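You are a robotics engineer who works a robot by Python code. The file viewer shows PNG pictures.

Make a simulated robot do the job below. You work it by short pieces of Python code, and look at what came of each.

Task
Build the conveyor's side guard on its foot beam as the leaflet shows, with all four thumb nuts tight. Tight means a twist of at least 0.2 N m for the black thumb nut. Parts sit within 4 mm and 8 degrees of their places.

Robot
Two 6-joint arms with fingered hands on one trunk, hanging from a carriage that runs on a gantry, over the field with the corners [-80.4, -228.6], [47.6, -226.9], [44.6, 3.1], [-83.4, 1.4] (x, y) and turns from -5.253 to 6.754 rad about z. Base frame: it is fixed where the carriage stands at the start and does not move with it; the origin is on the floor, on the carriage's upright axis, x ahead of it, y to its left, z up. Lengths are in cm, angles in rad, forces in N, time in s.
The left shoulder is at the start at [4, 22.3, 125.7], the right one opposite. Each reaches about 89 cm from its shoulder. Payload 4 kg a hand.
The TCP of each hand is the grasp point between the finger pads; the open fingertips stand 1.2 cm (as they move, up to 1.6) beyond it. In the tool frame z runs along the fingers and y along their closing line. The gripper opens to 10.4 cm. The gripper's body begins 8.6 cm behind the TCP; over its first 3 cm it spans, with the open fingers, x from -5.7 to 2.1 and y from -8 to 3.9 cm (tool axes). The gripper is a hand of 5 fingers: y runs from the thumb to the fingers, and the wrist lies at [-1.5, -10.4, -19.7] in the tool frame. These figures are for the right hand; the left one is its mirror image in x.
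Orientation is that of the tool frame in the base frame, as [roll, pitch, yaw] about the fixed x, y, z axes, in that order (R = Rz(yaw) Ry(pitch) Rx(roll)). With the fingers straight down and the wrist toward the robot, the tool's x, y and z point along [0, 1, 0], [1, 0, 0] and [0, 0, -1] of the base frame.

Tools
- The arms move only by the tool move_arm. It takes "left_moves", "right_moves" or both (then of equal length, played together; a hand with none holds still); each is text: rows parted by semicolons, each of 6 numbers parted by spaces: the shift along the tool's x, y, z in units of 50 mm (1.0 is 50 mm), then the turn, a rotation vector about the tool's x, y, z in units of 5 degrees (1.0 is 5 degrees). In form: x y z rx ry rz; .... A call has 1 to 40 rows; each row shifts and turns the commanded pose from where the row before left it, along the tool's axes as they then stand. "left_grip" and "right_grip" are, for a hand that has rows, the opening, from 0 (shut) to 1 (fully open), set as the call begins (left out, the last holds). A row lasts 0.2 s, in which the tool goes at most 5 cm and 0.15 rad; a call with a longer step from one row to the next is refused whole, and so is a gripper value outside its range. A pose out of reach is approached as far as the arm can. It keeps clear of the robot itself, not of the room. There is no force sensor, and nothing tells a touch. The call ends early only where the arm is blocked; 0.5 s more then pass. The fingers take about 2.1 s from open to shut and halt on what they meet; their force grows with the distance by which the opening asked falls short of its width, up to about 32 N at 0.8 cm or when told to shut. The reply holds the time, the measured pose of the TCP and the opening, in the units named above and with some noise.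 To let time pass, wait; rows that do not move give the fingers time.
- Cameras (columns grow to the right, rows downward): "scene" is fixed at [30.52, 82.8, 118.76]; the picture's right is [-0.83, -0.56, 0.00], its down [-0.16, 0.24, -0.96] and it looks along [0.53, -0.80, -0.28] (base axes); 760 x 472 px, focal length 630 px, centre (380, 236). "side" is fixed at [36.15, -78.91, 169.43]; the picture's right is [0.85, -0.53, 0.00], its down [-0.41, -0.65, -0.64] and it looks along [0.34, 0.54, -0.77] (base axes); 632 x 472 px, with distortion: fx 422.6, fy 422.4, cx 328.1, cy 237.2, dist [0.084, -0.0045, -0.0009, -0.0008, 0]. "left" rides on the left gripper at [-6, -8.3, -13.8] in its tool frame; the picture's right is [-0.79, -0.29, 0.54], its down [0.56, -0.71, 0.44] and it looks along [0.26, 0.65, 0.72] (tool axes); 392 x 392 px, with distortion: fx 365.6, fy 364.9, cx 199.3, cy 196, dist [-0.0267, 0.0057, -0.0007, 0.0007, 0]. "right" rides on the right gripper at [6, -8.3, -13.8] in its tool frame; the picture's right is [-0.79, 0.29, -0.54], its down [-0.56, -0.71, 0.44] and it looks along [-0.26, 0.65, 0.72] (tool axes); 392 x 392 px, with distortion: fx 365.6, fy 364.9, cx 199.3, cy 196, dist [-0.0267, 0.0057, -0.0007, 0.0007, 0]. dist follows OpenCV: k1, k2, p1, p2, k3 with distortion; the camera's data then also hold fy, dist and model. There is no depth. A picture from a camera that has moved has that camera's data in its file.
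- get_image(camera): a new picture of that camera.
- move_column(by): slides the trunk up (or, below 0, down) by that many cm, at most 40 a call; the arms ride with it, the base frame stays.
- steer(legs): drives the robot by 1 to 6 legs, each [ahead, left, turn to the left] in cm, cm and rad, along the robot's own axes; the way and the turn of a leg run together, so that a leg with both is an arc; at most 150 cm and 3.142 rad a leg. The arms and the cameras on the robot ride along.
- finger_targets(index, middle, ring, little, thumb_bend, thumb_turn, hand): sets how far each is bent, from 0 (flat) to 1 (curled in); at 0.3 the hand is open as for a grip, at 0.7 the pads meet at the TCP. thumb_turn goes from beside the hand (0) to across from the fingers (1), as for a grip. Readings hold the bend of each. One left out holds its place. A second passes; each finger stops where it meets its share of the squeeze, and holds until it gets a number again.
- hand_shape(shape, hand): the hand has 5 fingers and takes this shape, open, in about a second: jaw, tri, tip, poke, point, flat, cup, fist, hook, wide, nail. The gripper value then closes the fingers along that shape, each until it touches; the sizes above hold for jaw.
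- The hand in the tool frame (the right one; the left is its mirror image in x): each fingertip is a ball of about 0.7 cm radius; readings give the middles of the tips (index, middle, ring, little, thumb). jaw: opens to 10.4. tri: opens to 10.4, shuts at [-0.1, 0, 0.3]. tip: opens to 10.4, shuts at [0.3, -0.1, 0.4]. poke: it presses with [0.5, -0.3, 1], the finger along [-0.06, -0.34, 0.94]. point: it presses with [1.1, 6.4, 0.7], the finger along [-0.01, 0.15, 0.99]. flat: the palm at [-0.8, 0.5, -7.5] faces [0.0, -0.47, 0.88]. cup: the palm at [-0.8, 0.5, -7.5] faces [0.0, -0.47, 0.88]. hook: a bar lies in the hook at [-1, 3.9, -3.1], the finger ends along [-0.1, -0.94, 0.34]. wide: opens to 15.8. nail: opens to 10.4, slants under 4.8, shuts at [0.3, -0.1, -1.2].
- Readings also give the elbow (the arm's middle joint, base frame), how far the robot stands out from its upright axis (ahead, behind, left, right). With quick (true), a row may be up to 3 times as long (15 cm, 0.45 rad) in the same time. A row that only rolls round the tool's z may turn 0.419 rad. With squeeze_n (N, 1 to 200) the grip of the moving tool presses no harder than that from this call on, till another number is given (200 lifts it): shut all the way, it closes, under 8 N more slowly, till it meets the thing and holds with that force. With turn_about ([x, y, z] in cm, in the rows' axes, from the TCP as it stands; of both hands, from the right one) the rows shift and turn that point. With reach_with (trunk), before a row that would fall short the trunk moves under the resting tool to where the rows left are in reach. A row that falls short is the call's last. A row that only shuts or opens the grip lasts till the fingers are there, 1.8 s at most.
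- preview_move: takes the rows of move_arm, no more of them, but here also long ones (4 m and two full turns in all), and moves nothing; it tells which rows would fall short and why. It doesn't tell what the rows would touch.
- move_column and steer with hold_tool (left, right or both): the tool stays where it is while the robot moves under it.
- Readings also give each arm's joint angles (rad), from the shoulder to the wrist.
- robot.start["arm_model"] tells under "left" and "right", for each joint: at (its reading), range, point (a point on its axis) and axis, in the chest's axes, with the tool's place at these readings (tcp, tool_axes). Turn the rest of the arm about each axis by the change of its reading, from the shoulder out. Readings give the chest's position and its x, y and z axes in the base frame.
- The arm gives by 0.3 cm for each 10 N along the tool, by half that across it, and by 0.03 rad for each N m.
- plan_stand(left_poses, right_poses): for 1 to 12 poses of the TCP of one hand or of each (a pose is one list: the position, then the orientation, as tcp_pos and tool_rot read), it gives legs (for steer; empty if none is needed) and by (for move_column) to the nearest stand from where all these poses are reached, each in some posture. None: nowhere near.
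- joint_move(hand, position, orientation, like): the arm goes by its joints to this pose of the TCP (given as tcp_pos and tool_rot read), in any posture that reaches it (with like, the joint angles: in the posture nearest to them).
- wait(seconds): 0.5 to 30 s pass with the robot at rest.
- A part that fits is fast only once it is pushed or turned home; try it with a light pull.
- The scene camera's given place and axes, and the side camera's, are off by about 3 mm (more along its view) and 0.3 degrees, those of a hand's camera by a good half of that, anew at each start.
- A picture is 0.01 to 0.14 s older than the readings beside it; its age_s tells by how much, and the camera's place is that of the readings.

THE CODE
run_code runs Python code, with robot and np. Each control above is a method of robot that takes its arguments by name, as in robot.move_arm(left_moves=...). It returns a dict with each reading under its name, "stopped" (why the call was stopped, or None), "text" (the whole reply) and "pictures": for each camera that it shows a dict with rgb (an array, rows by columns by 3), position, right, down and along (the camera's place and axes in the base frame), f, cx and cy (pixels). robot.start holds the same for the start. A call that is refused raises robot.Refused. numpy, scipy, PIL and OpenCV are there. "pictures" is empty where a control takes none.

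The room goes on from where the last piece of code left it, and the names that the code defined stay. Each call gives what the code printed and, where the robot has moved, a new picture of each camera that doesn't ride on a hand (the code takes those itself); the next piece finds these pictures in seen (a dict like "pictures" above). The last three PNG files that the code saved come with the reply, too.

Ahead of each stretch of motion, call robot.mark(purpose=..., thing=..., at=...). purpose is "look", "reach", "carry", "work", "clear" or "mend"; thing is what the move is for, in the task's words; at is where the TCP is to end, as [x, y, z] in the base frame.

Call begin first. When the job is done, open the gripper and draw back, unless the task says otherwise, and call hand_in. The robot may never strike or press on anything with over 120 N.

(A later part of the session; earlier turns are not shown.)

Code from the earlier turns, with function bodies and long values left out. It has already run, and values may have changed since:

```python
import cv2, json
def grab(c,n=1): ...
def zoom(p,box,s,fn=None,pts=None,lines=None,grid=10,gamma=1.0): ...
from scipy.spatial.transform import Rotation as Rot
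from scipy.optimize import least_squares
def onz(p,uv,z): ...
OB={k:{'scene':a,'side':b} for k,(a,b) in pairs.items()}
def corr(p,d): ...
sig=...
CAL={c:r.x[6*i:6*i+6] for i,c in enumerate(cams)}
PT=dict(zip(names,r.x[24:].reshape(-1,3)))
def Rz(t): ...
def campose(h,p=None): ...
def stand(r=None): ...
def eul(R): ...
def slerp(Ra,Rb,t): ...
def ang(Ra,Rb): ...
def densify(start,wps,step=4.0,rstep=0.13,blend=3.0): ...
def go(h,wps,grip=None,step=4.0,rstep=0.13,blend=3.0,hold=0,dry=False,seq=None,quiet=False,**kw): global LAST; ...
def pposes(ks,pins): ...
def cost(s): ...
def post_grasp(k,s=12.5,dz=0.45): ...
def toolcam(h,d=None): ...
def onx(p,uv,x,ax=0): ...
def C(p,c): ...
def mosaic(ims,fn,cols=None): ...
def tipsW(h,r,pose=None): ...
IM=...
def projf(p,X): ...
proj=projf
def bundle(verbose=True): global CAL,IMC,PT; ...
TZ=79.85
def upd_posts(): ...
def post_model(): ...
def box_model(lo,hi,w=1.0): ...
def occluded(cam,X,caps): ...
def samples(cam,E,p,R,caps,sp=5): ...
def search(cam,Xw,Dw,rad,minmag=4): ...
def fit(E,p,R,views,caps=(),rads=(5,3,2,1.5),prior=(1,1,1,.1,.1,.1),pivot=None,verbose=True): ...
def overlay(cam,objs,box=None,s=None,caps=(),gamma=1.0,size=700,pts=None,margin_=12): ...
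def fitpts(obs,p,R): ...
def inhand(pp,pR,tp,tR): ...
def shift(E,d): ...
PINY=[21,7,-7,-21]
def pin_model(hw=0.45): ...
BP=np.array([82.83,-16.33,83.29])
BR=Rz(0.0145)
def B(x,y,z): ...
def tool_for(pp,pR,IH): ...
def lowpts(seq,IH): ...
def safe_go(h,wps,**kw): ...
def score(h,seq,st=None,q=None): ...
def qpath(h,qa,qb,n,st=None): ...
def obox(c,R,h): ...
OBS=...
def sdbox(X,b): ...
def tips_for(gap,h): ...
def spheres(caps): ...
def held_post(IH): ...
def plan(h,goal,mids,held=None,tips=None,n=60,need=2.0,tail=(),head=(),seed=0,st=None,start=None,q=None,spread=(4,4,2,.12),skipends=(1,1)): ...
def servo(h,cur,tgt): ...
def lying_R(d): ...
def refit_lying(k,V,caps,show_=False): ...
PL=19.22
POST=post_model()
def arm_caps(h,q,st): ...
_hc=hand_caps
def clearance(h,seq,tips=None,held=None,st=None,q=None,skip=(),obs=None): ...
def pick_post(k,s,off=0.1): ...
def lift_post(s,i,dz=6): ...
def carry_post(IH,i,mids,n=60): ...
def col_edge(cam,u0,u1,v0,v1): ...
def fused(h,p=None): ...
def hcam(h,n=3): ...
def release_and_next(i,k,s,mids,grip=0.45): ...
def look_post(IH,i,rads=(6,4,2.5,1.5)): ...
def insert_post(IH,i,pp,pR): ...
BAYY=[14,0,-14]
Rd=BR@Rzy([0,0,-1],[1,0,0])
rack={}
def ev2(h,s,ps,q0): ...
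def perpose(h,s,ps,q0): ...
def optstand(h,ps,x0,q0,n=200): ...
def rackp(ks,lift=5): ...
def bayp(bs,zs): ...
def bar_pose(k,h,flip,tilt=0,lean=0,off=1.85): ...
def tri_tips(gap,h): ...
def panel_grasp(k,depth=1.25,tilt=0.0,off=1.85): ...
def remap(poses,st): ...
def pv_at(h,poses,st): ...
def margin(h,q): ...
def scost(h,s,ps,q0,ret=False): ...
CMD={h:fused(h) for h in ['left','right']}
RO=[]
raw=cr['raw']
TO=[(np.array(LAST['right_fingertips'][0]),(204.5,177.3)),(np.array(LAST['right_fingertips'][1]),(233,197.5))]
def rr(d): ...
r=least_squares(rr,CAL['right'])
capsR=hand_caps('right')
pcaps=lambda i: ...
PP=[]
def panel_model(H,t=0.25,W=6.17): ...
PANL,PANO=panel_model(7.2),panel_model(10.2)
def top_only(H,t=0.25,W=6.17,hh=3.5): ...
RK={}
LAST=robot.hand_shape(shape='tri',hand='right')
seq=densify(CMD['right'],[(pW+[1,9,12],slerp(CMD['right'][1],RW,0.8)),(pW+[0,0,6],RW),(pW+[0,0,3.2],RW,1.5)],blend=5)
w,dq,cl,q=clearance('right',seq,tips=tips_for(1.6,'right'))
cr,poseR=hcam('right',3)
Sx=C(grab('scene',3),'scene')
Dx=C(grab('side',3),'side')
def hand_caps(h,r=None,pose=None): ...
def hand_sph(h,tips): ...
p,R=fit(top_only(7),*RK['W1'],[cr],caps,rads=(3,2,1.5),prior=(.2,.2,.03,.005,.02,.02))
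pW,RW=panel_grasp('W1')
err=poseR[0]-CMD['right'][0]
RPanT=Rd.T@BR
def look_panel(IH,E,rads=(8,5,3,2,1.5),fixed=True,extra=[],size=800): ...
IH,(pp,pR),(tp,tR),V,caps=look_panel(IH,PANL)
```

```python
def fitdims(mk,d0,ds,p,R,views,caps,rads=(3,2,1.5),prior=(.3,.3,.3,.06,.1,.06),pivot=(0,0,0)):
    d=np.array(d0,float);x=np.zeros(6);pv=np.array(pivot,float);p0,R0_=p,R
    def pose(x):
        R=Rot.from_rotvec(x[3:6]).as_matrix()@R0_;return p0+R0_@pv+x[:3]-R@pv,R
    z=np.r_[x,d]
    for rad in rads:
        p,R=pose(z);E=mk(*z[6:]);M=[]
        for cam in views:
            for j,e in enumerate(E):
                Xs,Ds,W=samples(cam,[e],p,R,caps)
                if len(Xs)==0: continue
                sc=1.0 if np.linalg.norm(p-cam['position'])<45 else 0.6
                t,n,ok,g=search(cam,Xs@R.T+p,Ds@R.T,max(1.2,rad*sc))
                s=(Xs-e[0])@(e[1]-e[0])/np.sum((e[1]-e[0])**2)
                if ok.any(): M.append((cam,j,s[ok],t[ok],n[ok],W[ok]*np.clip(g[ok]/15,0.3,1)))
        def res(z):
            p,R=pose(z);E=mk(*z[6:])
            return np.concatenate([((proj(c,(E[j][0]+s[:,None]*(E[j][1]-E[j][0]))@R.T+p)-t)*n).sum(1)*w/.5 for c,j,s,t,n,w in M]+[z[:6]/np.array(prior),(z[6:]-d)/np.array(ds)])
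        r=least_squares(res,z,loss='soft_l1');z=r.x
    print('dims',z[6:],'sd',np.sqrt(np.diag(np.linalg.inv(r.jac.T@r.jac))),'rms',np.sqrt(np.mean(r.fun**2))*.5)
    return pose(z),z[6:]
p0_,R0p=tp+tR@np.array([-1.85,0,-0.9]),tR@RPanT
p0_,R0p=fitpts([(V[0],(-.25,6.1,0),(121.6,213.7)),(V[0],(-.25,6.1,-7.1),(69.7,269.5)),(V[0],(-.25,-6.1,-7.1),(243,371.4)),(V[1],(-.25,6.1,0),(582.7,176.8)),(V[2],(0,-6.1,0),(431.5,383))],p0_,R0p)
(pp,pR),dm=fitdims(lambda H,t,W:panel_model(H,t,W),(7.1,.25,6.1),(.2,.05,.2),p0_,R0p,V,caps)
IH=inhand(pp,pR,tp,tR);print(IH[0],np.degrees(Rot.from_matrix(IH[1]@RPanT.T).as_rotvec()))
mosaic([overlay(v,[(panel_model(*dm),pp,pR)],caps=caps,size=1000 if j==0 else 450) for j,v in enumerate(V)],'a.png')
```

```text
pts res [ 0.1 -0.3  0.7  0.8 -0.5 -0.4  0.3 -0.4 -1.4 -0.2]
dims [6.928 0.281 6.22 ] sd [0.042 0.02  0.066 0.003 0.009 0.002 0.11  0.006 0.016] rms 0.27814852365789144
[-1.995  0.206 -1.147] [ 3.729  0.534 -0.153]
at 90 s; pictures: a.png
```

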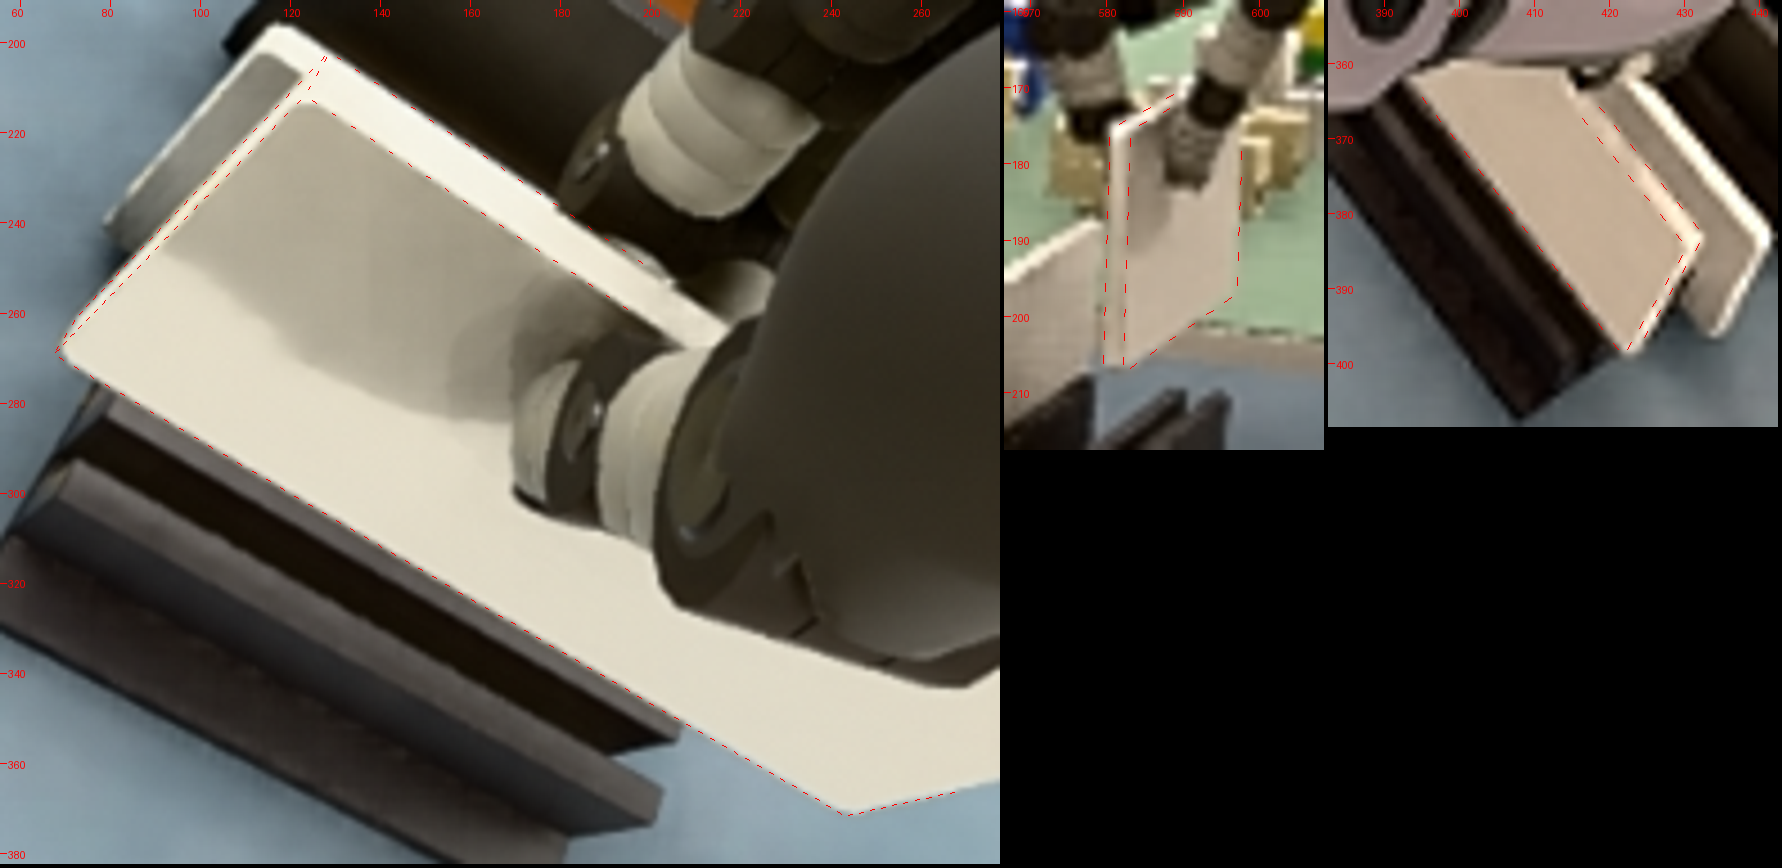

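```python
PANL=panel_model(7.0,.27,6.2);PANO=panel_model(10.0,.27,6.2)
def held_panel(IH,H):
    X=np.array([(0,y,-z) for y in np.linspace(-5.7,5.7,8) for z in np.linspace(0.5,H-.5,5)]);return X@IH[1].T+IH[0],np.full(len(X),0.6)
def carry_panel(IH,b,H,mids,dz=0.7,n=40):
    th,Rh=tool_for(B(0,BAYY[b],PL+H+dz),BR,IH)
    seq=plan('right',(th+[-0.5,0,3.2],Rh),mids,held=held_panel(IH,H),tail=[(th+[0,0,2],Rh,2),(th,Rh,1.2)],n=n,skipends=(1,1),need=1.5,spread=(3,3,2,.1))
    w,dq,cl,q=clearance('right',seq,held=held_panel(IH,H));print(w,dq,sorted(cl)[:6])
    if w<0.05 or dq>0.45: raise Exception('path')
    return seq
OBS['rack']=obox((79.5,-57.5,TZ+3.8),np.eye(3),(8.4,6.3,3.8));OBS['rackO']=obox((83.5,-57.4,TZ+5.3),np.eye(3),(4.4,6.3,5.3))
for i in range(4):
    OBS['P%d'%i]=obox(B(0,PINY[i],PL/2),BR,(1.5,1.5,PL/2));OBS['S%d'%i]=obox(B(0,PINY[i],PL+1.1),BR,(.3,.3,1.1))
seq=carry_panel(IH,2,7.0,[[69,-46,101,.4],[76,-32,111,.8]])
print(np.array([p for p,R in seq]).round(1))
```

```text
plan [15.07  0.43  0.15] (1.87, 'P3', 8) [[70.95, -45.06, 100.04, 0.13], [80.11, -29.71, 109.92, 0.82]]
0.4356041134230715 0.1558860319900418 [(0.4, 'S2', 11), (0.42, 'S2', 10), (0.54, 'S3', 9), (1.34, 'S3', 8), (2.18, 'P3', 7), (2.41, 'rack', 0)]
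[[ 68.4 -52.8  93.9]
 [ 69.4 -49.8  96.3]
 [ 70.5 -46.8  98.6]
 [ 71.8 -43.8 100.7]
 [ 73.5 -40.9 102.7]
 [ 75.2 -37.9 104.6]
 [ 77.  -34.9 106.6]
 [ 78.8 -32.1 108.5]
 [ 80.7 -29.9 110.2]
 [ 82.1 -28.7 110.8]
 [ 82.8 -28.3 110.2]
 [ 82.9 -28.3 109. ]]
at 90 s; pictures: none, as the robot has not moved
```

```python
def carry_panel(IH,b,H,mids,dz=0.7):
    th,Rh=tool_for(B(0,BAYY[b],PL+H+dz),BR,IH);Ra=CMD['right'][1]
    wps=[(np.array(m[:3],float),slerp(Ra,Rh,m[3])) for m in mids]+[(th+[-4,-0.7,3.6],Rh),(th+[0,0,3.2],Rh,2.5),(th,Rh,1.3)]
    seq=densify(CMD['right'],wps,blend=4)
    w,dq,cl,q=clearance('right',seq,held=held_panel(IH,H));print(w,dq,cl[-8:],min(cl[1:-3]))
    if w<0.03 or dq>0.45 or min(cl[1:-3])[0]<0.8: raise Exception('path')
    return seq
seq=carry_panel(IH,2,7.0,[[69,-47,100,.4],[73,-35,109,.8]])
safe_go('right',None,seq=seq)
def look_bay(IH,E,b,H,rads=(5,3,2,1.5),fixed=True,tongue=6.2,size=1000):
    cr,(tp,tR)=hcam('right',3);caps=hand_caps('right',pose=(tp,tR))
    V=[cr]+([C(grab('scene',4),'scene'),C(grab('side',4),'side')] if fixed else [])
    pp,pR=tp+tR@IH[0],tR@IH[1]
    pcap=[(B(0,y,1.5),B(0,y,PL-1.6),2.0) for y in PINY]
    pp,pR=fit(E,pp,pR,V,caps+pcap,rads=rads,prior=(.15,.15,.15,.03,.05,.03),pivot=(0,1.85,-1.2))
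    IH2=inhand(pp,pR,tp,tR);print('in hand',IH2[0],np.degrees(Rot.from_matrix(IH2[1]@RPanT.T).as_rotvec()))
    # posts as this hand picture sees them
    ocap=[(pp+pR@np.array([0,-5.7,-z]),pp+pR@np.array([0,5.7,-z]),0.6) for z in np.arange(0.4,H,0.7)]
    objs=[(E,pp,pR)];off=[]
    for i in (b,b+1):
        Xs,_,_=samples(cr,POST,*PP[i],caps+ocap)
        if len(Xs)>10:
            a,A=fit(POST,*PP[i],[cr],caps+ocap,rads=(3,2,1.5),prior=(.1,.1,.03,.002,.002,.02),pivot=(0,0,PL),verbose=False)
            o=BR.T@(a+A[:,2]*PL-B(0,PINY[i],PL));print('post',i,'top seen at',o,'n',len(Xs));objs.append((POST,a,A));off.append(o)
    for s,nm in((1,'+y'),(-1,'-y')):
        print(nm,'lower corner',BR.T@(pp+pR@np.array([0,s*tongue,-H])-B(0,BAYY[b]+s*tongue,PL)))
    print('tilt',np.degrees(Rot.from_matrix(BR.T@pR).as_rotvec()))
    mosaic([overlay(cr,objs,caps=caps,size=size,box=(0,100,392,392))]+[overlay(v,objs[:1],caps=caps,size=480,margin_=8) for v in V[1:]],'a.png')
    return IH2,(pp,pR),(tp,tR),V,off
IH,(pp,pR),(tp,tR),V,off=look_bay(IH,PANL,2,7.0)
```

```text
0.3440185245689382 0.1714507260074296 [(8.03, 'P3', 6), (6.46, 'P3', 7), (5.03, 'P3', 8), (3.17, 'S3', 9), (1.91, 'S3', 10), (1.1, 'S3', 11), (0.43, 'S2', 12), (0.4, 'S2', 13)] (1.91, 'S3', 10)
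check right rows 14 margin 0.34 err 0.00 maxdq 0.17 elbow z 109 qend [ 0.61  0.18  0.    1.56 -0.03 -1.49  0.25]
right t 92.9 at [ 82.81 -28.41 109.2 ] err [-0.07 -0.06  0.17] rot err [ 0.002  0.005 -0.003] gap 0.0 bend [0.7, 0.7, 1.0, 1.0, 0.7, 1.0] chest z 138.15
fit n [110, 28, 29] rms px [0.31, 0.33, 0.22] dx [-0.037  0.032  0.014 -0.003 -0.004 -0.019] sd [0.019 0.007 0.026 0.002 0.002 0.001]
in hand [-1.959  0.13  -1.172] [3.491 0.323 0.934]
post 2 top seen at [ 0.104 -0.072 -0.06 ] n 43
post 3 top seen at [ 0.092 -0.119 -0.013] n 63
+y lower corner [-0.015 -0.016  0.842]
-y lower corner [-0.292 -0.013  0.873]
tilt [-0.144  0.012 -1.281]
at 93 s; pictures: scene, side, a.png
```

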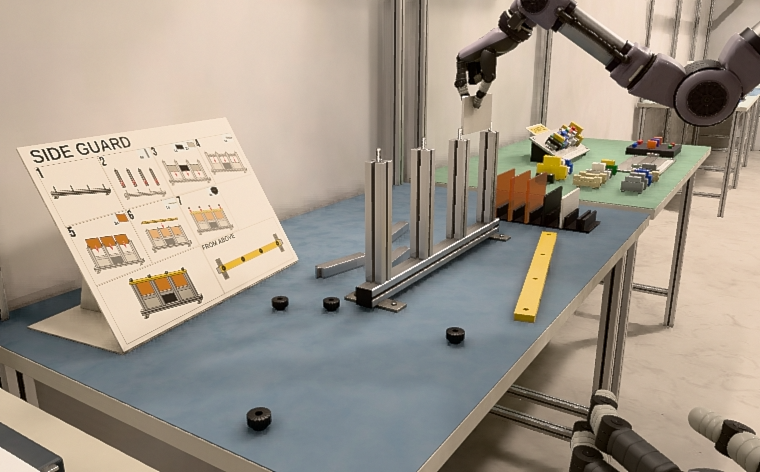

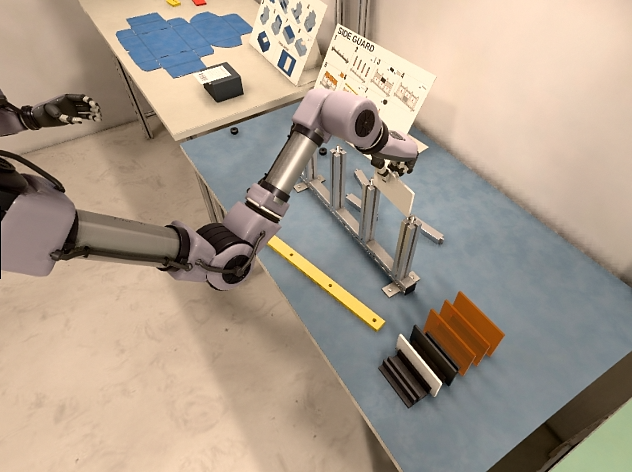

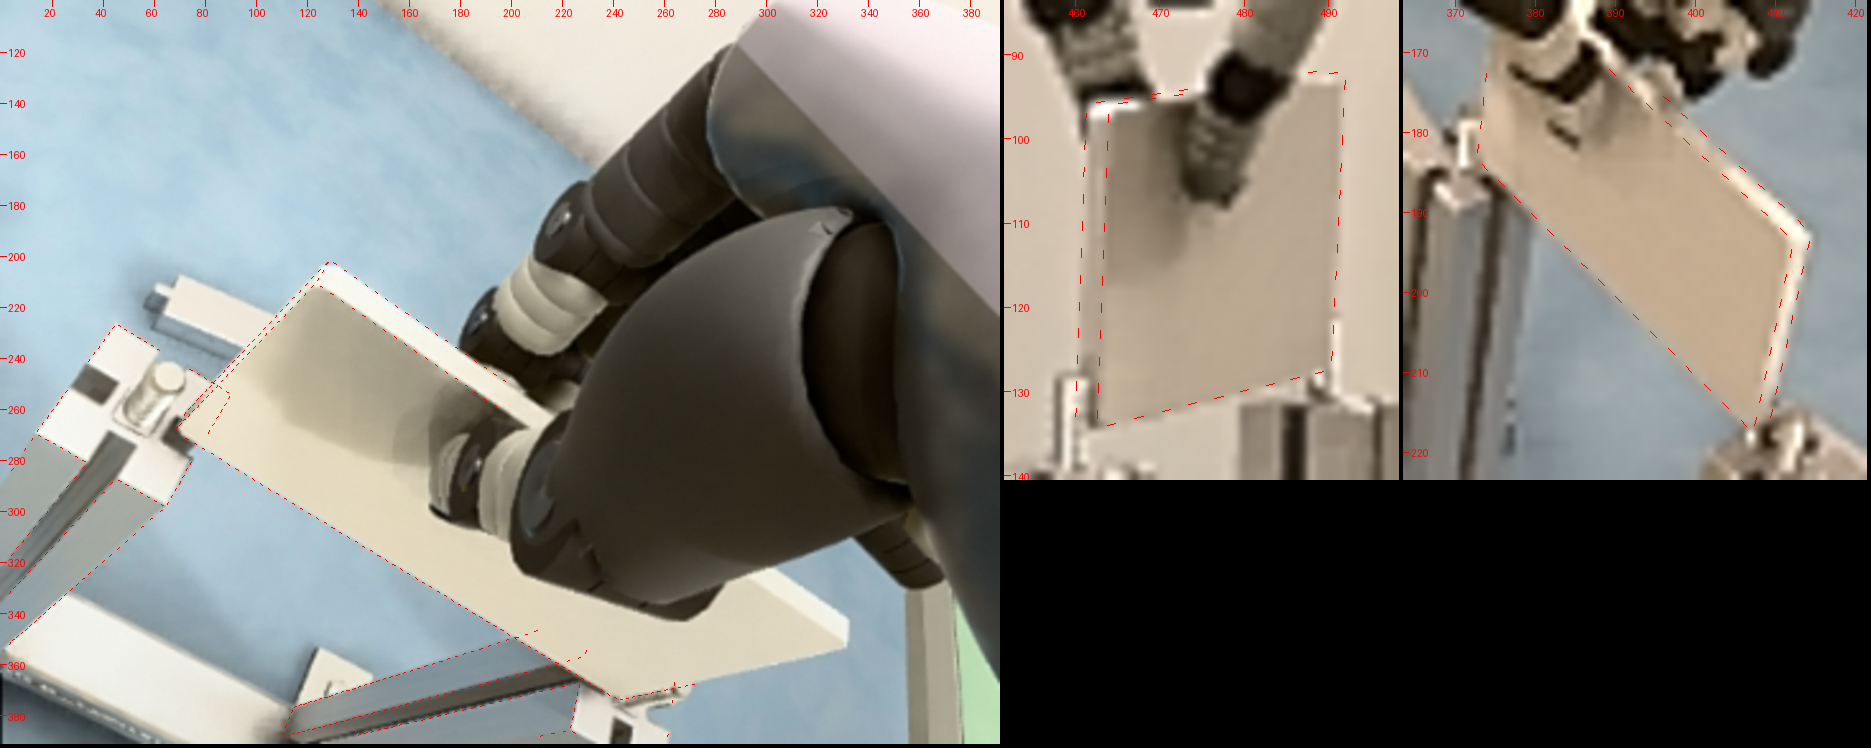

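```python
from matplotlib.path import Path as MPath
MASK={'right':np.array([(290,105),(272,138),(272,146),(230,166),(214,170),(204,195),(204,203),(181,212),(176,240),(203,258),(210,264),(178,264),(163,278),(163,305),(197,318),(202,331),(265,349),(287,336),(290,328),(333,316),(353,336),(372,332),(392,372),(400,372),(400,90),(320,90)],float)}
_samples=samples
def samples(cam,E,p,R,caps,sp=5):
    if cam.get('mask') is not None:
        Xs,Ds,W=_samples(cam,E,p,R,[c for c in caps if len(c)==3 and not any(c is k for k in cam['own'])],sp)
        if len(Xs):
            ok=~MPath(cam['mask']).contains_points(proj(cam,Xs@R.T+p));return Xs[ok],Ds[ok],W[ok]
        return Xs,Ds,W
    return _samples(cam,E,p,R,caps,sp)
def xform(E,p,R): return [(p+R@a,p+R@b,[R@n for n in ns],w) for a,b,ns,w in E]
def register(cr,E,caps,pivot,verbose=True):
    a,A=fit(E,np.zeros(3),np.eye(3),[cr],caps,rads=(3,2,1.5),prior=(.12,.12,.12,.003,.003,.003),pivot=pivot,verbose=verbose)
    q=dict(cr);q['position']=A.T@(cr['position']-a)
    for k in('right','down','along'): q[k]=A.T@cr[k]
    return q,(a,A)
def look_bay(IH,E,b,H,rads=(5,3,2,1.5),tongue=6.2,size=1000,dims=None,mask=True,piv=(0,1.85,-1.2),ref=None):
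    cr,(tp,tR)=hcam('right',3);caps=hand_caps('right',pose=(tp,tR))
    if mask: cr['mask']=MASK['right'] if mask is True else mask;cr['own']=caps
    pp,pR=tp+tR@IH[0],tR@IH[1]
    ocap=[(pp+pR@np.array([0,-5.7,-z]),pp+pR@np.array([0,5.7,-z]),0.7 if H>3 else 1.5) for z in np.arange(0.4,H,0.7)]
    G=xform(POST,*PP[b])+xform(POST,*PP[b+1])
    cr,(a,A)=register(cr,G,caps+ocap,B(0,BAYY[b],PL));tp,tR=A.T@(tp-a),A.T@tR
    V=[cr,C(grab('scene',4),'scene'),C(grab('side',4),'side')]
    pp,pR=tp+tR@IH[0],tR@IH[1]
    pcap=[(B(0,y,1.5),B(0,y,PL-1.8),1.9) for y in PINY]
    if dims:
        (pp,pR),dm=fitdims(*dims,pp,pR,V,caps+pcap,prior=(.15,.15,.15,.03,.05,.03));E=dims[0](*dm);H=dm[0]
    else: pp,pR=fit(E,pp,pR,V,caps+pcap,rads=rads,prior=(.15,.15,.15,.03,.05,.03),pivot=piv)
    IH2=inhand(pp,pR,tp,tR);print('in hand',IH2[0],np.degrees(Rot.from_matrix(IH2[1]@RPanT.T).as_rotvec()))
    for s,nm,i in((1,'+y',b),(-1,'-y',b+1)):
        slot=PP[i][0]+PP[i][1]@np.array([0,-s*(7-tongue),PL])
        print(nm,'lower corner rel slot',BR.T@(pp+pR@np.array([0,s*tongue,-H])-slot))
    print('tilt',np.degrees(Rot.from_matrix(BR.T@pR).as_rotvec()))
    objs=[(E,pp,pR),(G,np.zeros(3),np.eye(3))]
    cs=[proj(cr,pp+pR@np.array([0,s*tongue,-H]))[0] for s in(1,-1)]
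    bx=lambda c,r=32:(int(np.clip(c[0]-r,0,392-2*r)),int(np.clip(c[1]-r,0,392-2*r)),int(np.clip(c[0]-r,0,392-2*r))+2*r,int(np.clip(c[1]-r,0,392-2*r))+2*r)
    mosaic([overlay(cr,objs,caps=caps,size=700,box=(0,100,392,392))]+[overlay(cr,objs,caps=caps,size=520,box=bx(c)) for c in cs]+[overlay(v,objs[:1],caps=caps,size=520,margin_=10) for v in V[1:]],'a.png',3)
    return IH2,(pp,pR),(tp,tR),V
IH,(pp,pR),(tp,tR),V=look_bay(IH,PANL,2,7.0,dims=(lambda H,t,W:panel_model(H,t,W),(7.0,.27,6.2),(.2,.05,.2)))
```

```text
Traceback (most recent call last):
  File "code63", line 2, in <module>
    from matplotlib.path import Path as MPath
ModuleNotFoundError: No module named 'matplotlib'
at 93 s; pictures: none, as the robot has not moved
```

```python
MASK={'right':np.array([(290,105),(272,138),(272,146),(230,166),(214,170),(204,195),(204,203),(181,212),(176,240),(203,258),(210,264),(178,264),(163,278),(163,305),(197,318),(202,331),(265,349),(287,336),(290,328),(333,316),(353,336),(372,332),(392,372),(400,372),(400,90),(320,90)],float)}
def inpoly(poly,uv):
    m=np.zeros((400,400),np.uint8);cv2.fillPoly(m,[np.round(poly).astype(np.int32)],1);i=np.clip(np.round(uv).astype(int),0,399);return m[i[:,1],i[:,0]]>0
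_samples=samples
def samples(cam,E,p,R,caps,sp=5):
    if cam.get('mask') is not None:
        Xs,Ds,W=_samples(cam,E,p,R,[c for c in caps if not any(c is k for k in cam['own'])],sp)
        if len(Xs):
            ok=~inpoly(cam['mask'],proj(cam,Xs@R.T+p));return Xs[ok],Ds[ok],W[ok]
        return Xs,Ds,W
    return _samples(cam,E,p,R,caps,sp)
def xform(E,p,R): return [(p+R@a,p+R@b,[R@n for n in ns],w) for a,b,ns,w in E]
def register(cr,E,caps,pivot,verbose=True):
    a,A=fit(E,np.zeros(3),np.eye(3),[cr],caps,rads=(3,2,1.5),prior=(.12,.12,.12,.003,.003,.003),pivot=pivot,verbose=verbose)
    q=dict(cr);q['position']=A.T@(cr['position']-a)
    for k in('right','down','along'): q[k]=A.T@cr[k]
    return q,(a,A)
def look_bay(IH,E,b,H,rads=(5,3,2,1.5),tongue=6.2,size=1000,dims=None,mask=True,piv=(0,1.85,-1.2),prior=(.15,.15,.15,.03,.05,.03)):
    cr,(tp,tR)=hcam('right',3);caps=hand_caps('right',pose=(tp,tR))
    if mask is not False: cr['mask']=MASK['right'] if mask is True else mask;cr['own']=caps
    pp,pR=tp+tR@IH[0],tR@IH[1]
    ocap=[(pp+pR@np.array([0,-5.7,-z]),pp+pR@np.array([0,5.7,-z]),0.7 if H>3 else 1.5) for z in np.arange(0.4,H,0.7)]
    G=xform(POST,*PP[b])+xform(POST,*PP[b+1])
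    cr,(a,A)=register(cr,G,caps+ocap,B(0,BAYY[b],PL));tp,tR=A.T@(tp-a),A.T@tR
    V=[cr,C(grab('scene',4),'scene'),C(grab('side',4),'side')]
    pp,pR=tp+tR@IH[0],tR@IH[1]
    pcap=[(B(0,y,1.5),B(0,y,PL-1.8),1.9) for y in PINY]
    if dims:
        (pp,pR),dm=fitdims(*dims,pp,pR,V,caps+pcap,prior=prior);E=dims[0](*dm);H=dm[0]
    else: pp,pR=fit(E,pp,pR,V,caps+pcap,rads=rads,prior=prior,pivot=piv)
    IH2=inhand(pp,pR,tp,tR);print('in hand',IH2[0],np.degrees(Rot.from_matrix(IH2[1]@RPanT.T).as_rotvec()))
    for s,nm,i in((1,'+y',b),(-1,'-y',b+1)):
        slot=PP[i][0]+PP[i][1]@np.array([0,-s*(7-tongue),PL])
        print(nm,'lower corner rel slot',BR.T@(pp+pR@np.array([0,s*tongue,-H])-slot))
    print('tilt',np.degrees(Rot.from_matrix(BR.T@pR).as_rotvec()))
    objs=[(E,pp,pR),(G,np.zeros(3),np.eye(3))]
    cs=[proj(cr,pp+pR@np.array([0,s*tongue,-H]))[0] for s in(1,-1)]
    bx=lambda c,r=32:(int(np.clip(c[0]-r,0,392-2*r)),int(np.clip(c[1]-r,0,392-2*r)),int(np.clip(c[0]-r,0,392-2*r))+2*r,int(np.clip(c[1]-r,0,392-2*r))+2*r)
    mosaic([overlay(cr,objs,caps=caps,size=700,box=(0,100,392,392))]+[overlay(cr,objs,caps=caps,size=520,box=bx(c)) for c in cs]+[overlay(v,objs[:1],caps=caps,size=520,margin_=10) for v in V[1:]],'a.png',3)
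    return IH2,(pp,pR),(tp,tR),V
IH,(pp,pR),(tp,tR),V=look_bay(IH,PANL,2,7.0,dims=(lambda H,t,W:panel_model(H,t,W),(7.0,.27,6.2),(.2,.05,.2)))
```

```text
fit n [114] rms px [0.29] dx [ 0.069 -0.053  0.007 -0.     0.001 -0.001] sd [0.017 0.011 0.049 0.001 0.002 0.002]
dims [6.905 0.261 6.214] sd [0.02  0.018 0.027 0.002 0.004 0.002 0.045 0.005 0.013] rms 0.28833196931361854
in hand [-1.984  0.189 -1.082] [4.134 0.463 0.879]
+y lower corner rel slot [-0.135  0.001  0.845]
-y lower corner rel slot [-0.38   0.086  0.888]
tilt [ 0.007  0.573 -1.17 ]
at 93 s; pictures: a.png
```

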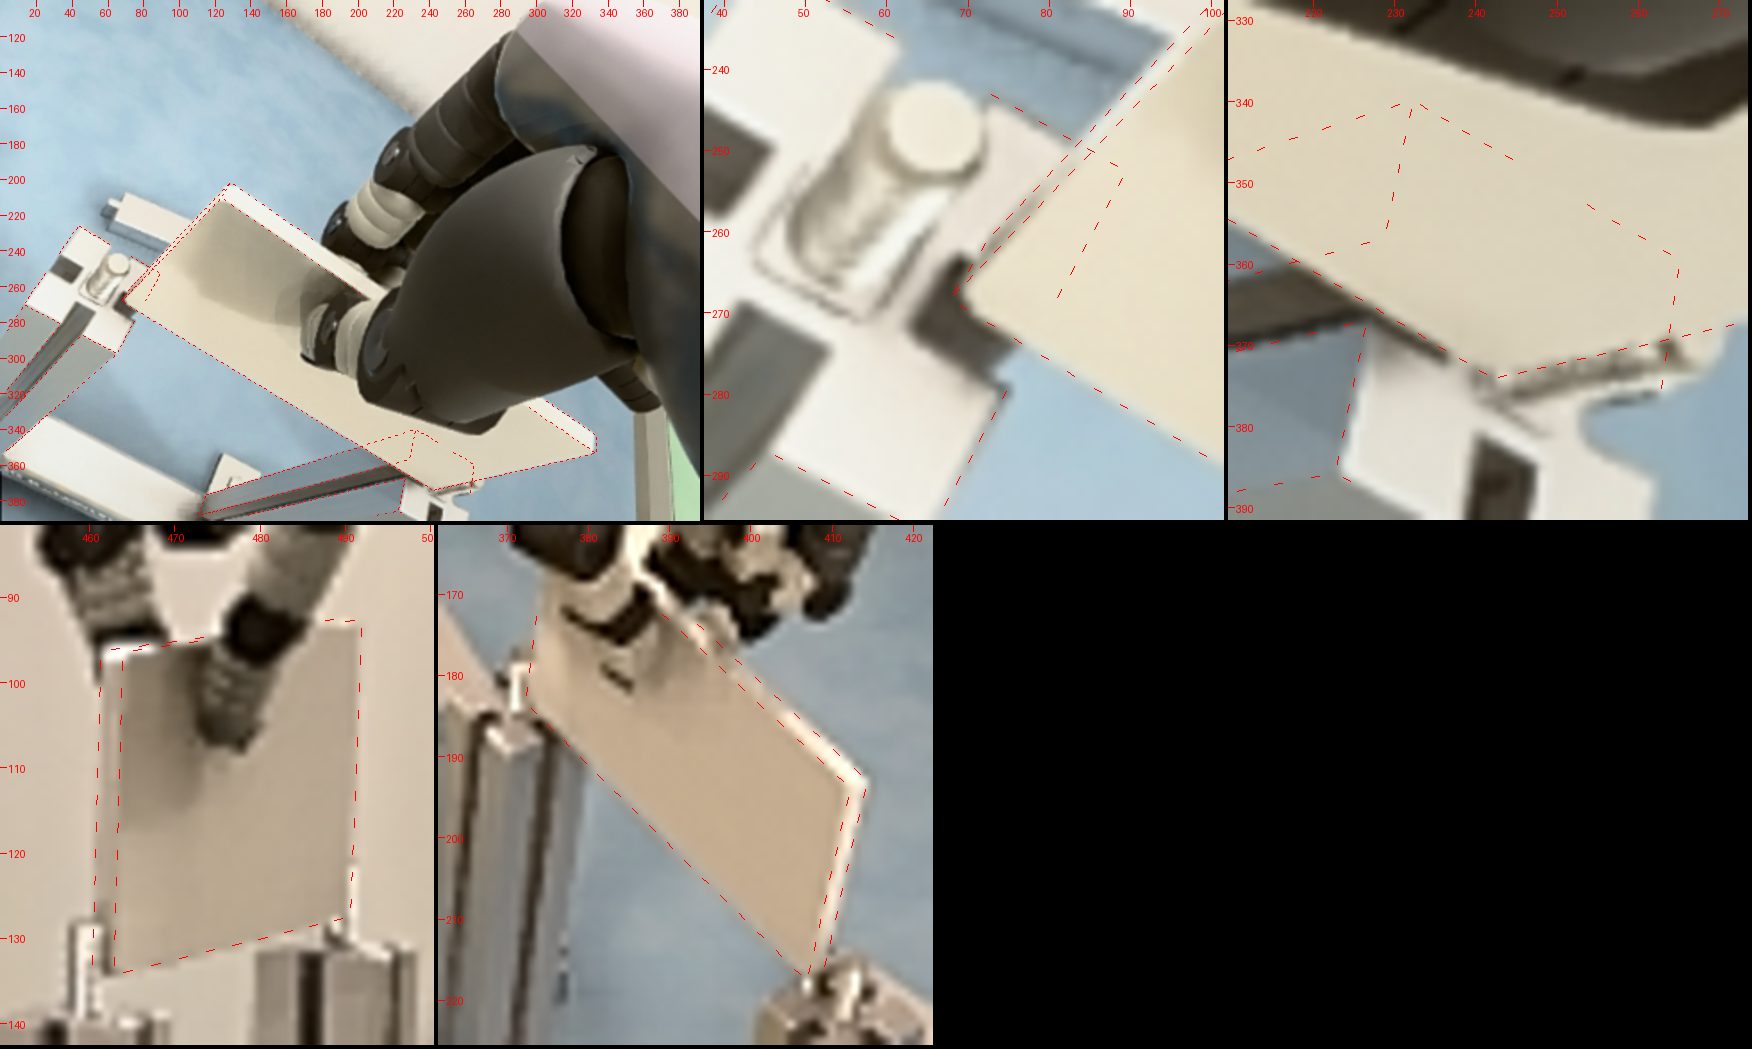

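```python
for uv in [(62.6,271.8),(75.3,279.6),(68.3,262.6)]: print(PP[2][1].T@(onz(V[0],uv,BP[2]+PL)-PP[2][0]))
HL=6.92;PANL=panel_model(HL,.26,6.21)
def bay_pose(b,z):
    a=PP[b][0]+PP[b][1][:,2]*PL;c=PP[b+1][0]+PP[b+1][1][:,2]*PL;d=a-c
    return np.r_[((a+c)/2)[:2],BP[2]+z],Rz(np.arctan2(-d[0],d[1]))
w=servo('right',(pp,pR),bay_pose(2,PL+HL+0.25))
go('right',[w],step=0.4,hold=1)
IH,(pp,pR),(tp,tR),V=look_bay(IH,PANL,2,HL)
```

```text
[-0.311 -0.713 19.207]
[-0.356 -1.527 19.205]
[ 0.32  -0.731 19.205]
check right rows 3 margin 0.54 err 0.00 maxdq 0.03 elbow z 112 qend [ 0.59  0.19  0.    1.56 -0.01 -1.46  0.24]
right t 93.8 at [ 83.01 -28.34 108.48] err [-0.02  0.05  0.04] rot err [ 0.005 -0.001 -0.003] gap 0.0 bend [0.7, 0.7, 1.0, 1.0, 0.7, 1.0] chest z 138.15
fit n [106] rms px [0.25] dx [ 0.109 -0.042 -0.107 -0.001 -0.    -0.006] sd [0.014 0.009 0.04  0.001 0.002 0.002]
fit n [132, 29, 30] rms px [0.26, 0.5, 0.23] dx [ 0.008  0.002 -0.02   0.016  0.005 -0.002] sd [0.014 0.007 0.02  0.002 0.001 0.001]
in hand [-2.001  0.195 -1.031] [4.385 1.41  1.002]
+y lower corner rel slot [-0.056  0.119  0.317]
-y lower corner rel slot [0.02  0.204 0.109]
tilt [1.158 0.067 0.311]
at 94 s; pictures: scene, side, a.png
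```

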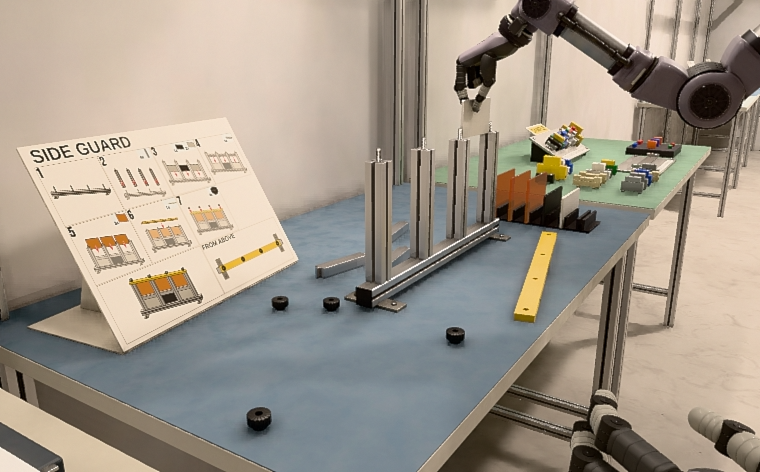

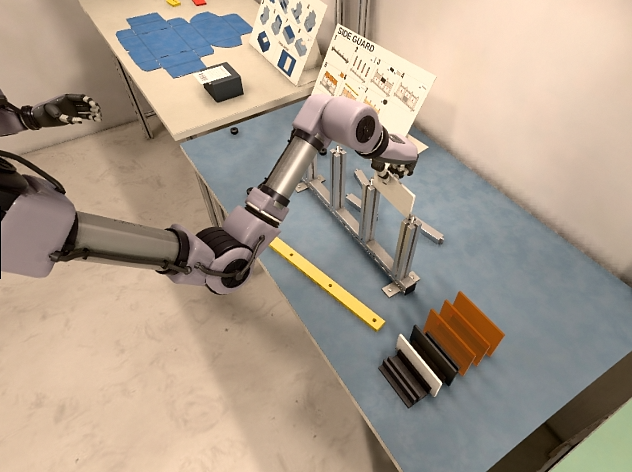

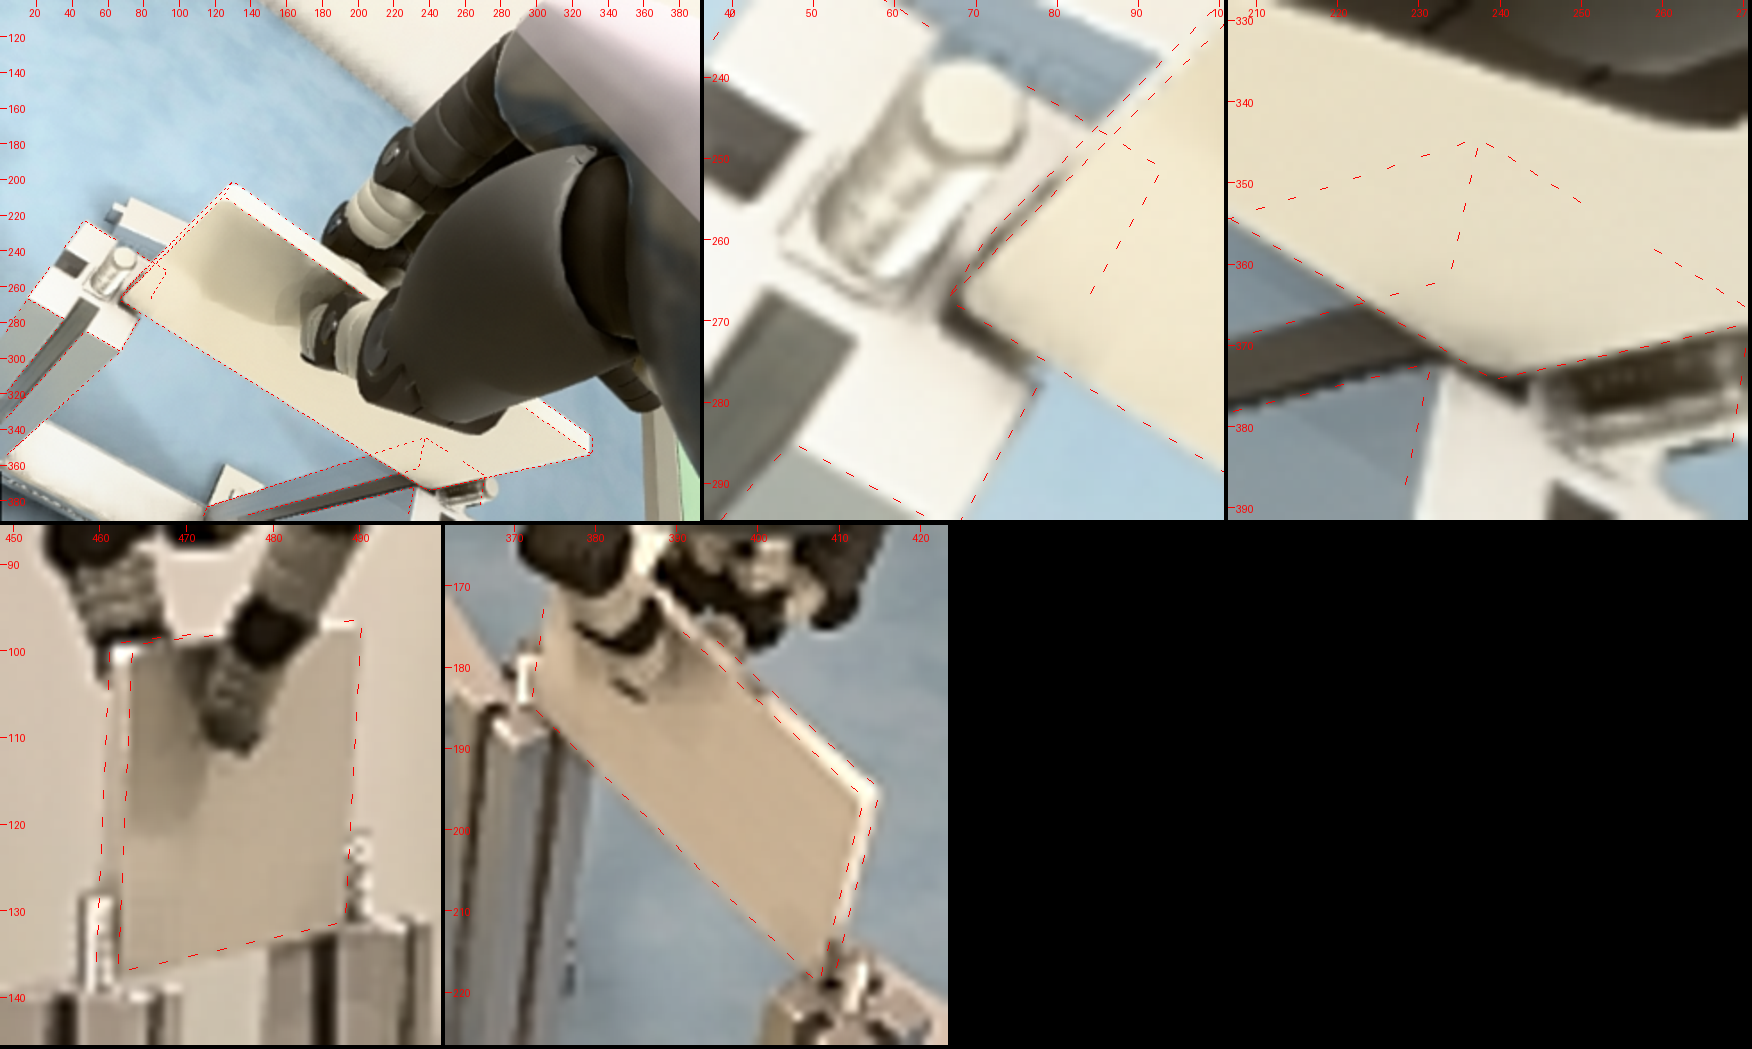

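```python
w1=servo('right',(pp,pR),bay_pose(2,PL+HL+0.2));w2=servo('right',(pp,pR),bay_pose(2,PL+HL-0.6))
go('right',None,seq=[w1,w1]+densify(w1,[w2],step=0.28))
IH,(pp,pR),(tp,tR),V=look_bay(IH,PANL,2,HL,rads=(6,4,2.5,1.5))
```

```text
check right rows 5 margin 0.55 err 0.00 maxdq 0.03 elbow z 112 qend [ 0.59  0.18  0.    1.54 -0.04 -1.44  0.23]
right t 95.2 at [ 83.   -28.37 107.58] err [-0.03  0.06 -0.02] rot err [0.007 0.    0.002] gap 0.0 bend [0.7, 0.7, 1.0, 1.0, 0.7, 1.0] chest z 138.15
fit n [110] rms px [0.3] dx [ 0.042 -0.018  0.044 -0.     0.001 -0.002] sd [0.014 0.01  0.033 0.001 0.002 0.002]
fit n [120, 25, 29] rms px [0.2, 0.37, 0.24] dx [-0.013 -0.006  0.024  0.     0.007  0.   ] sd [0.015 0.007 0.021 0.002 0.001 0.001]
in hand [-2.008  0.193 -1.053] [4.799 1.439 0.99 ]
+y lower corner rel slot [ 0.053 -0.053 -0.831]
-y lower corner rel slot [ 0.075  0.029 -0.81 ]
tilt [0.102 0.339 0.062]
at 95 s; pictures: scene, side, a.png
```

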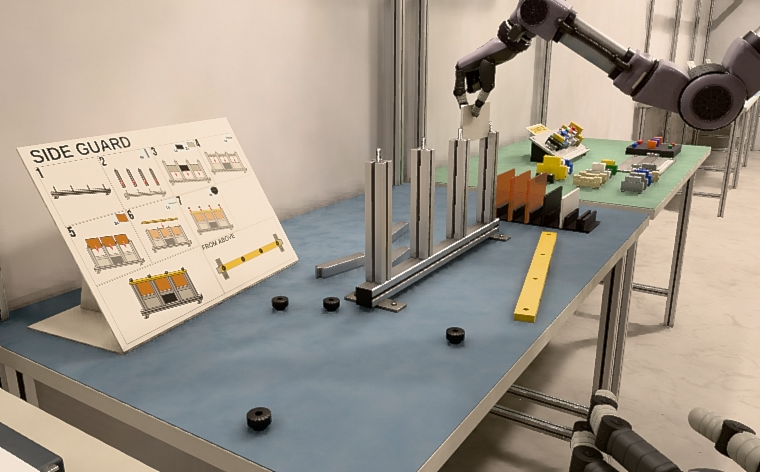

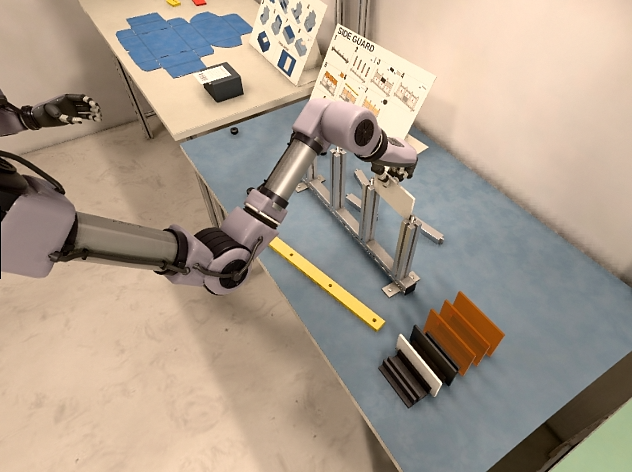

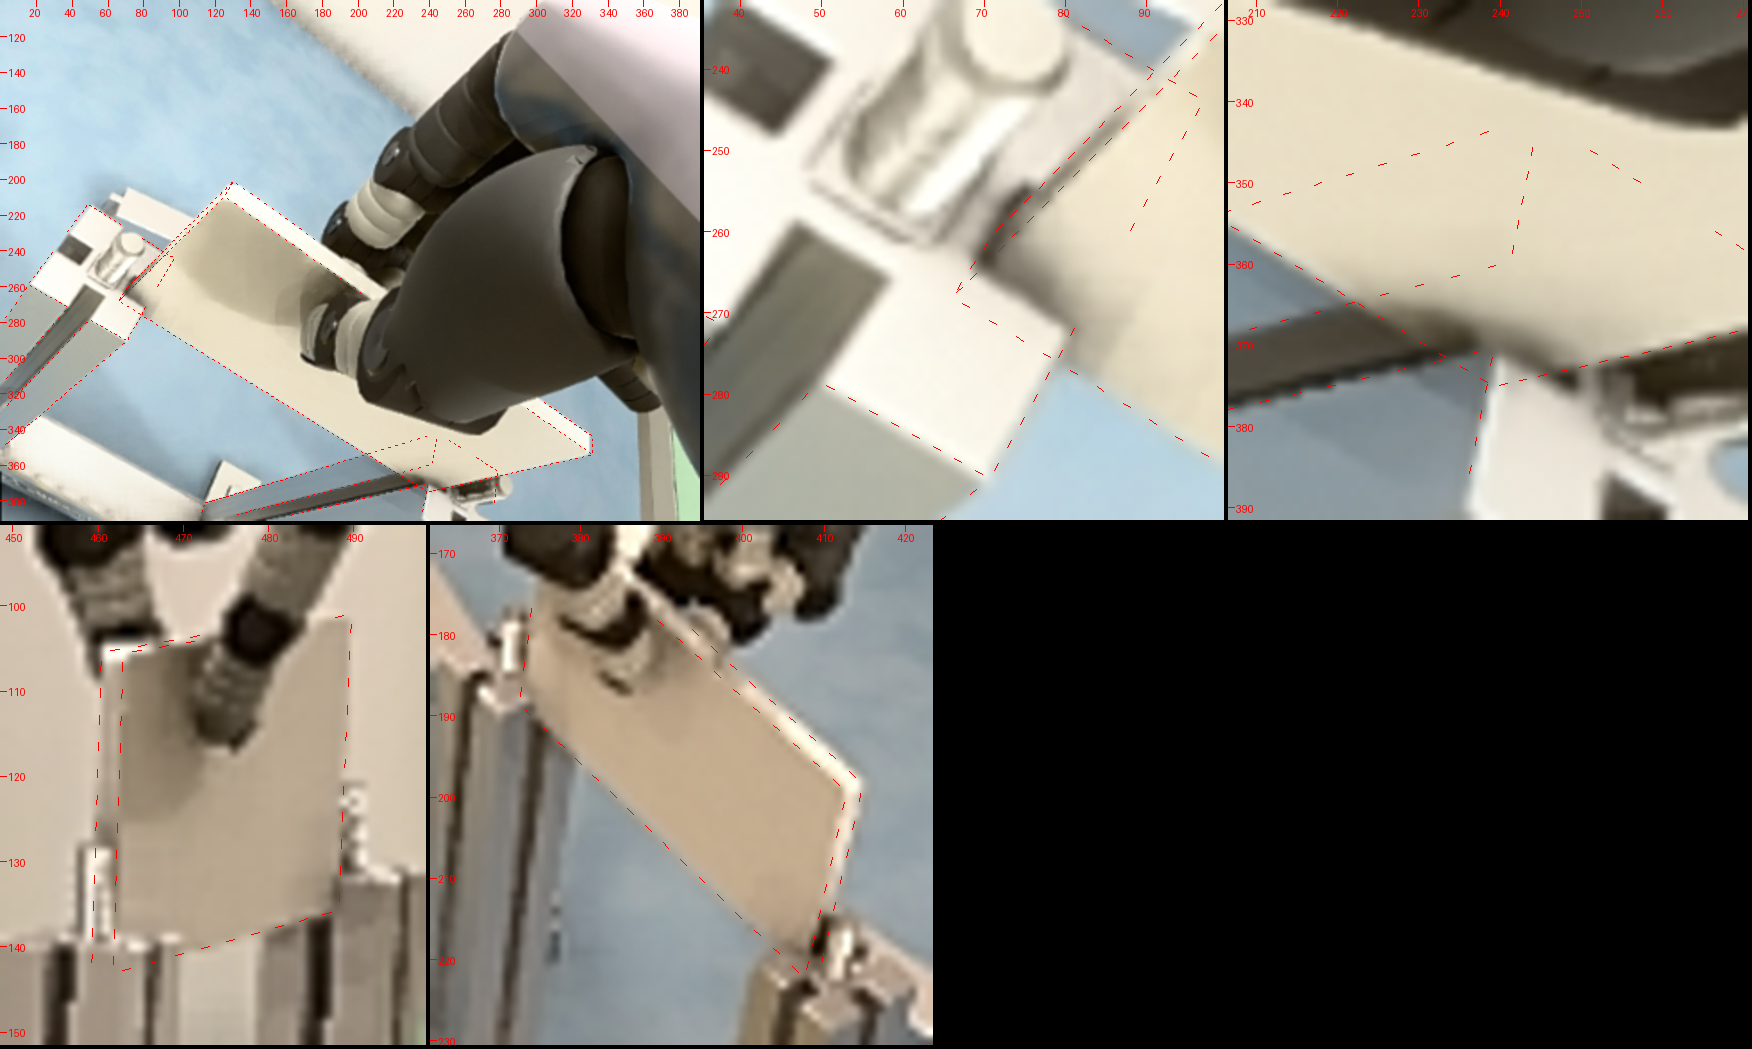

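```python
def slide_pose(b,z): 
    a=PP[b][0]+PP[b][1][:,2]*z;c=PP[b+1][0]+PP[b+1][1][:,2]*z;d=a-c
    return np.r_[((a+c)/2)[:2],BP[2]+z],Rz(np.arctan2(-d[0],d[1]))
wf=servo('right',(pp,pR),slide_pose(2,HL));wm=servo('right',(pp,pR),slide_pose(2,HL+7))
w,dq,cl,q=clearance('right',densify(CMD['right'],[wf],step=2));print(w,cl)
go('right',[wm],step=1.6)
IH,(pp,pR),(tp,tR),V=look_bay(IH,PANL,2,HL)
```

```text
0.533709758095766 [(3.38, 'P2', 0), (2.36, 'P2', 1), (2.0, 'P2', 2), (1.75, 'P2', 3), (1.36, 'P2', 4), (1.01, 'P2', 5), (0.68, 'P2', 6), (0.68, 'P2', 7), (0.68, 'P2', 8), (0.67, 'P2', 9)]
check right rows 8 margin 0.55 err 0.00 maxdq 0.04 elbow z 109 qend [ 0.47  0.15  0.    1.35 -0.08 -1.12  0.28]
right t 97.2 at [ 82.79 -28.36  96.17] err [-0.13  0.05 -0.03] rot err [0.    0.001 0.002] gap 0.0 bend [0.7, 0.7, 1.0, 1.0, 0.7, 1.0] chest z 138.15
fit n [303] rms px [0.27] dx [-0.039 -0.041  0.07  -0.001 -0.002  0.003] sd [0.008 0.004 0.011 0.    0.001 0.001]
fit n [56, 5, 14] rms px [0.18, 0.14, 0.22] dx [ 0.077 -0.001 -0.107 -0.007 -0.001 -0.004] sd [0.05  0.15  0.068 0.008 0.003 0.006]
in hand [-2.     0.253 -0.954] [4.745 1.055 1.219]
+y lower corner rel slot [  0.009  -0.134 -12.439]
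-y lower corner rel slot [ -0.059  -0.05  -12.243]
tilt [-0.705  0.237 -0.353]
at 97 s; pictures: scene, side, a.png
```

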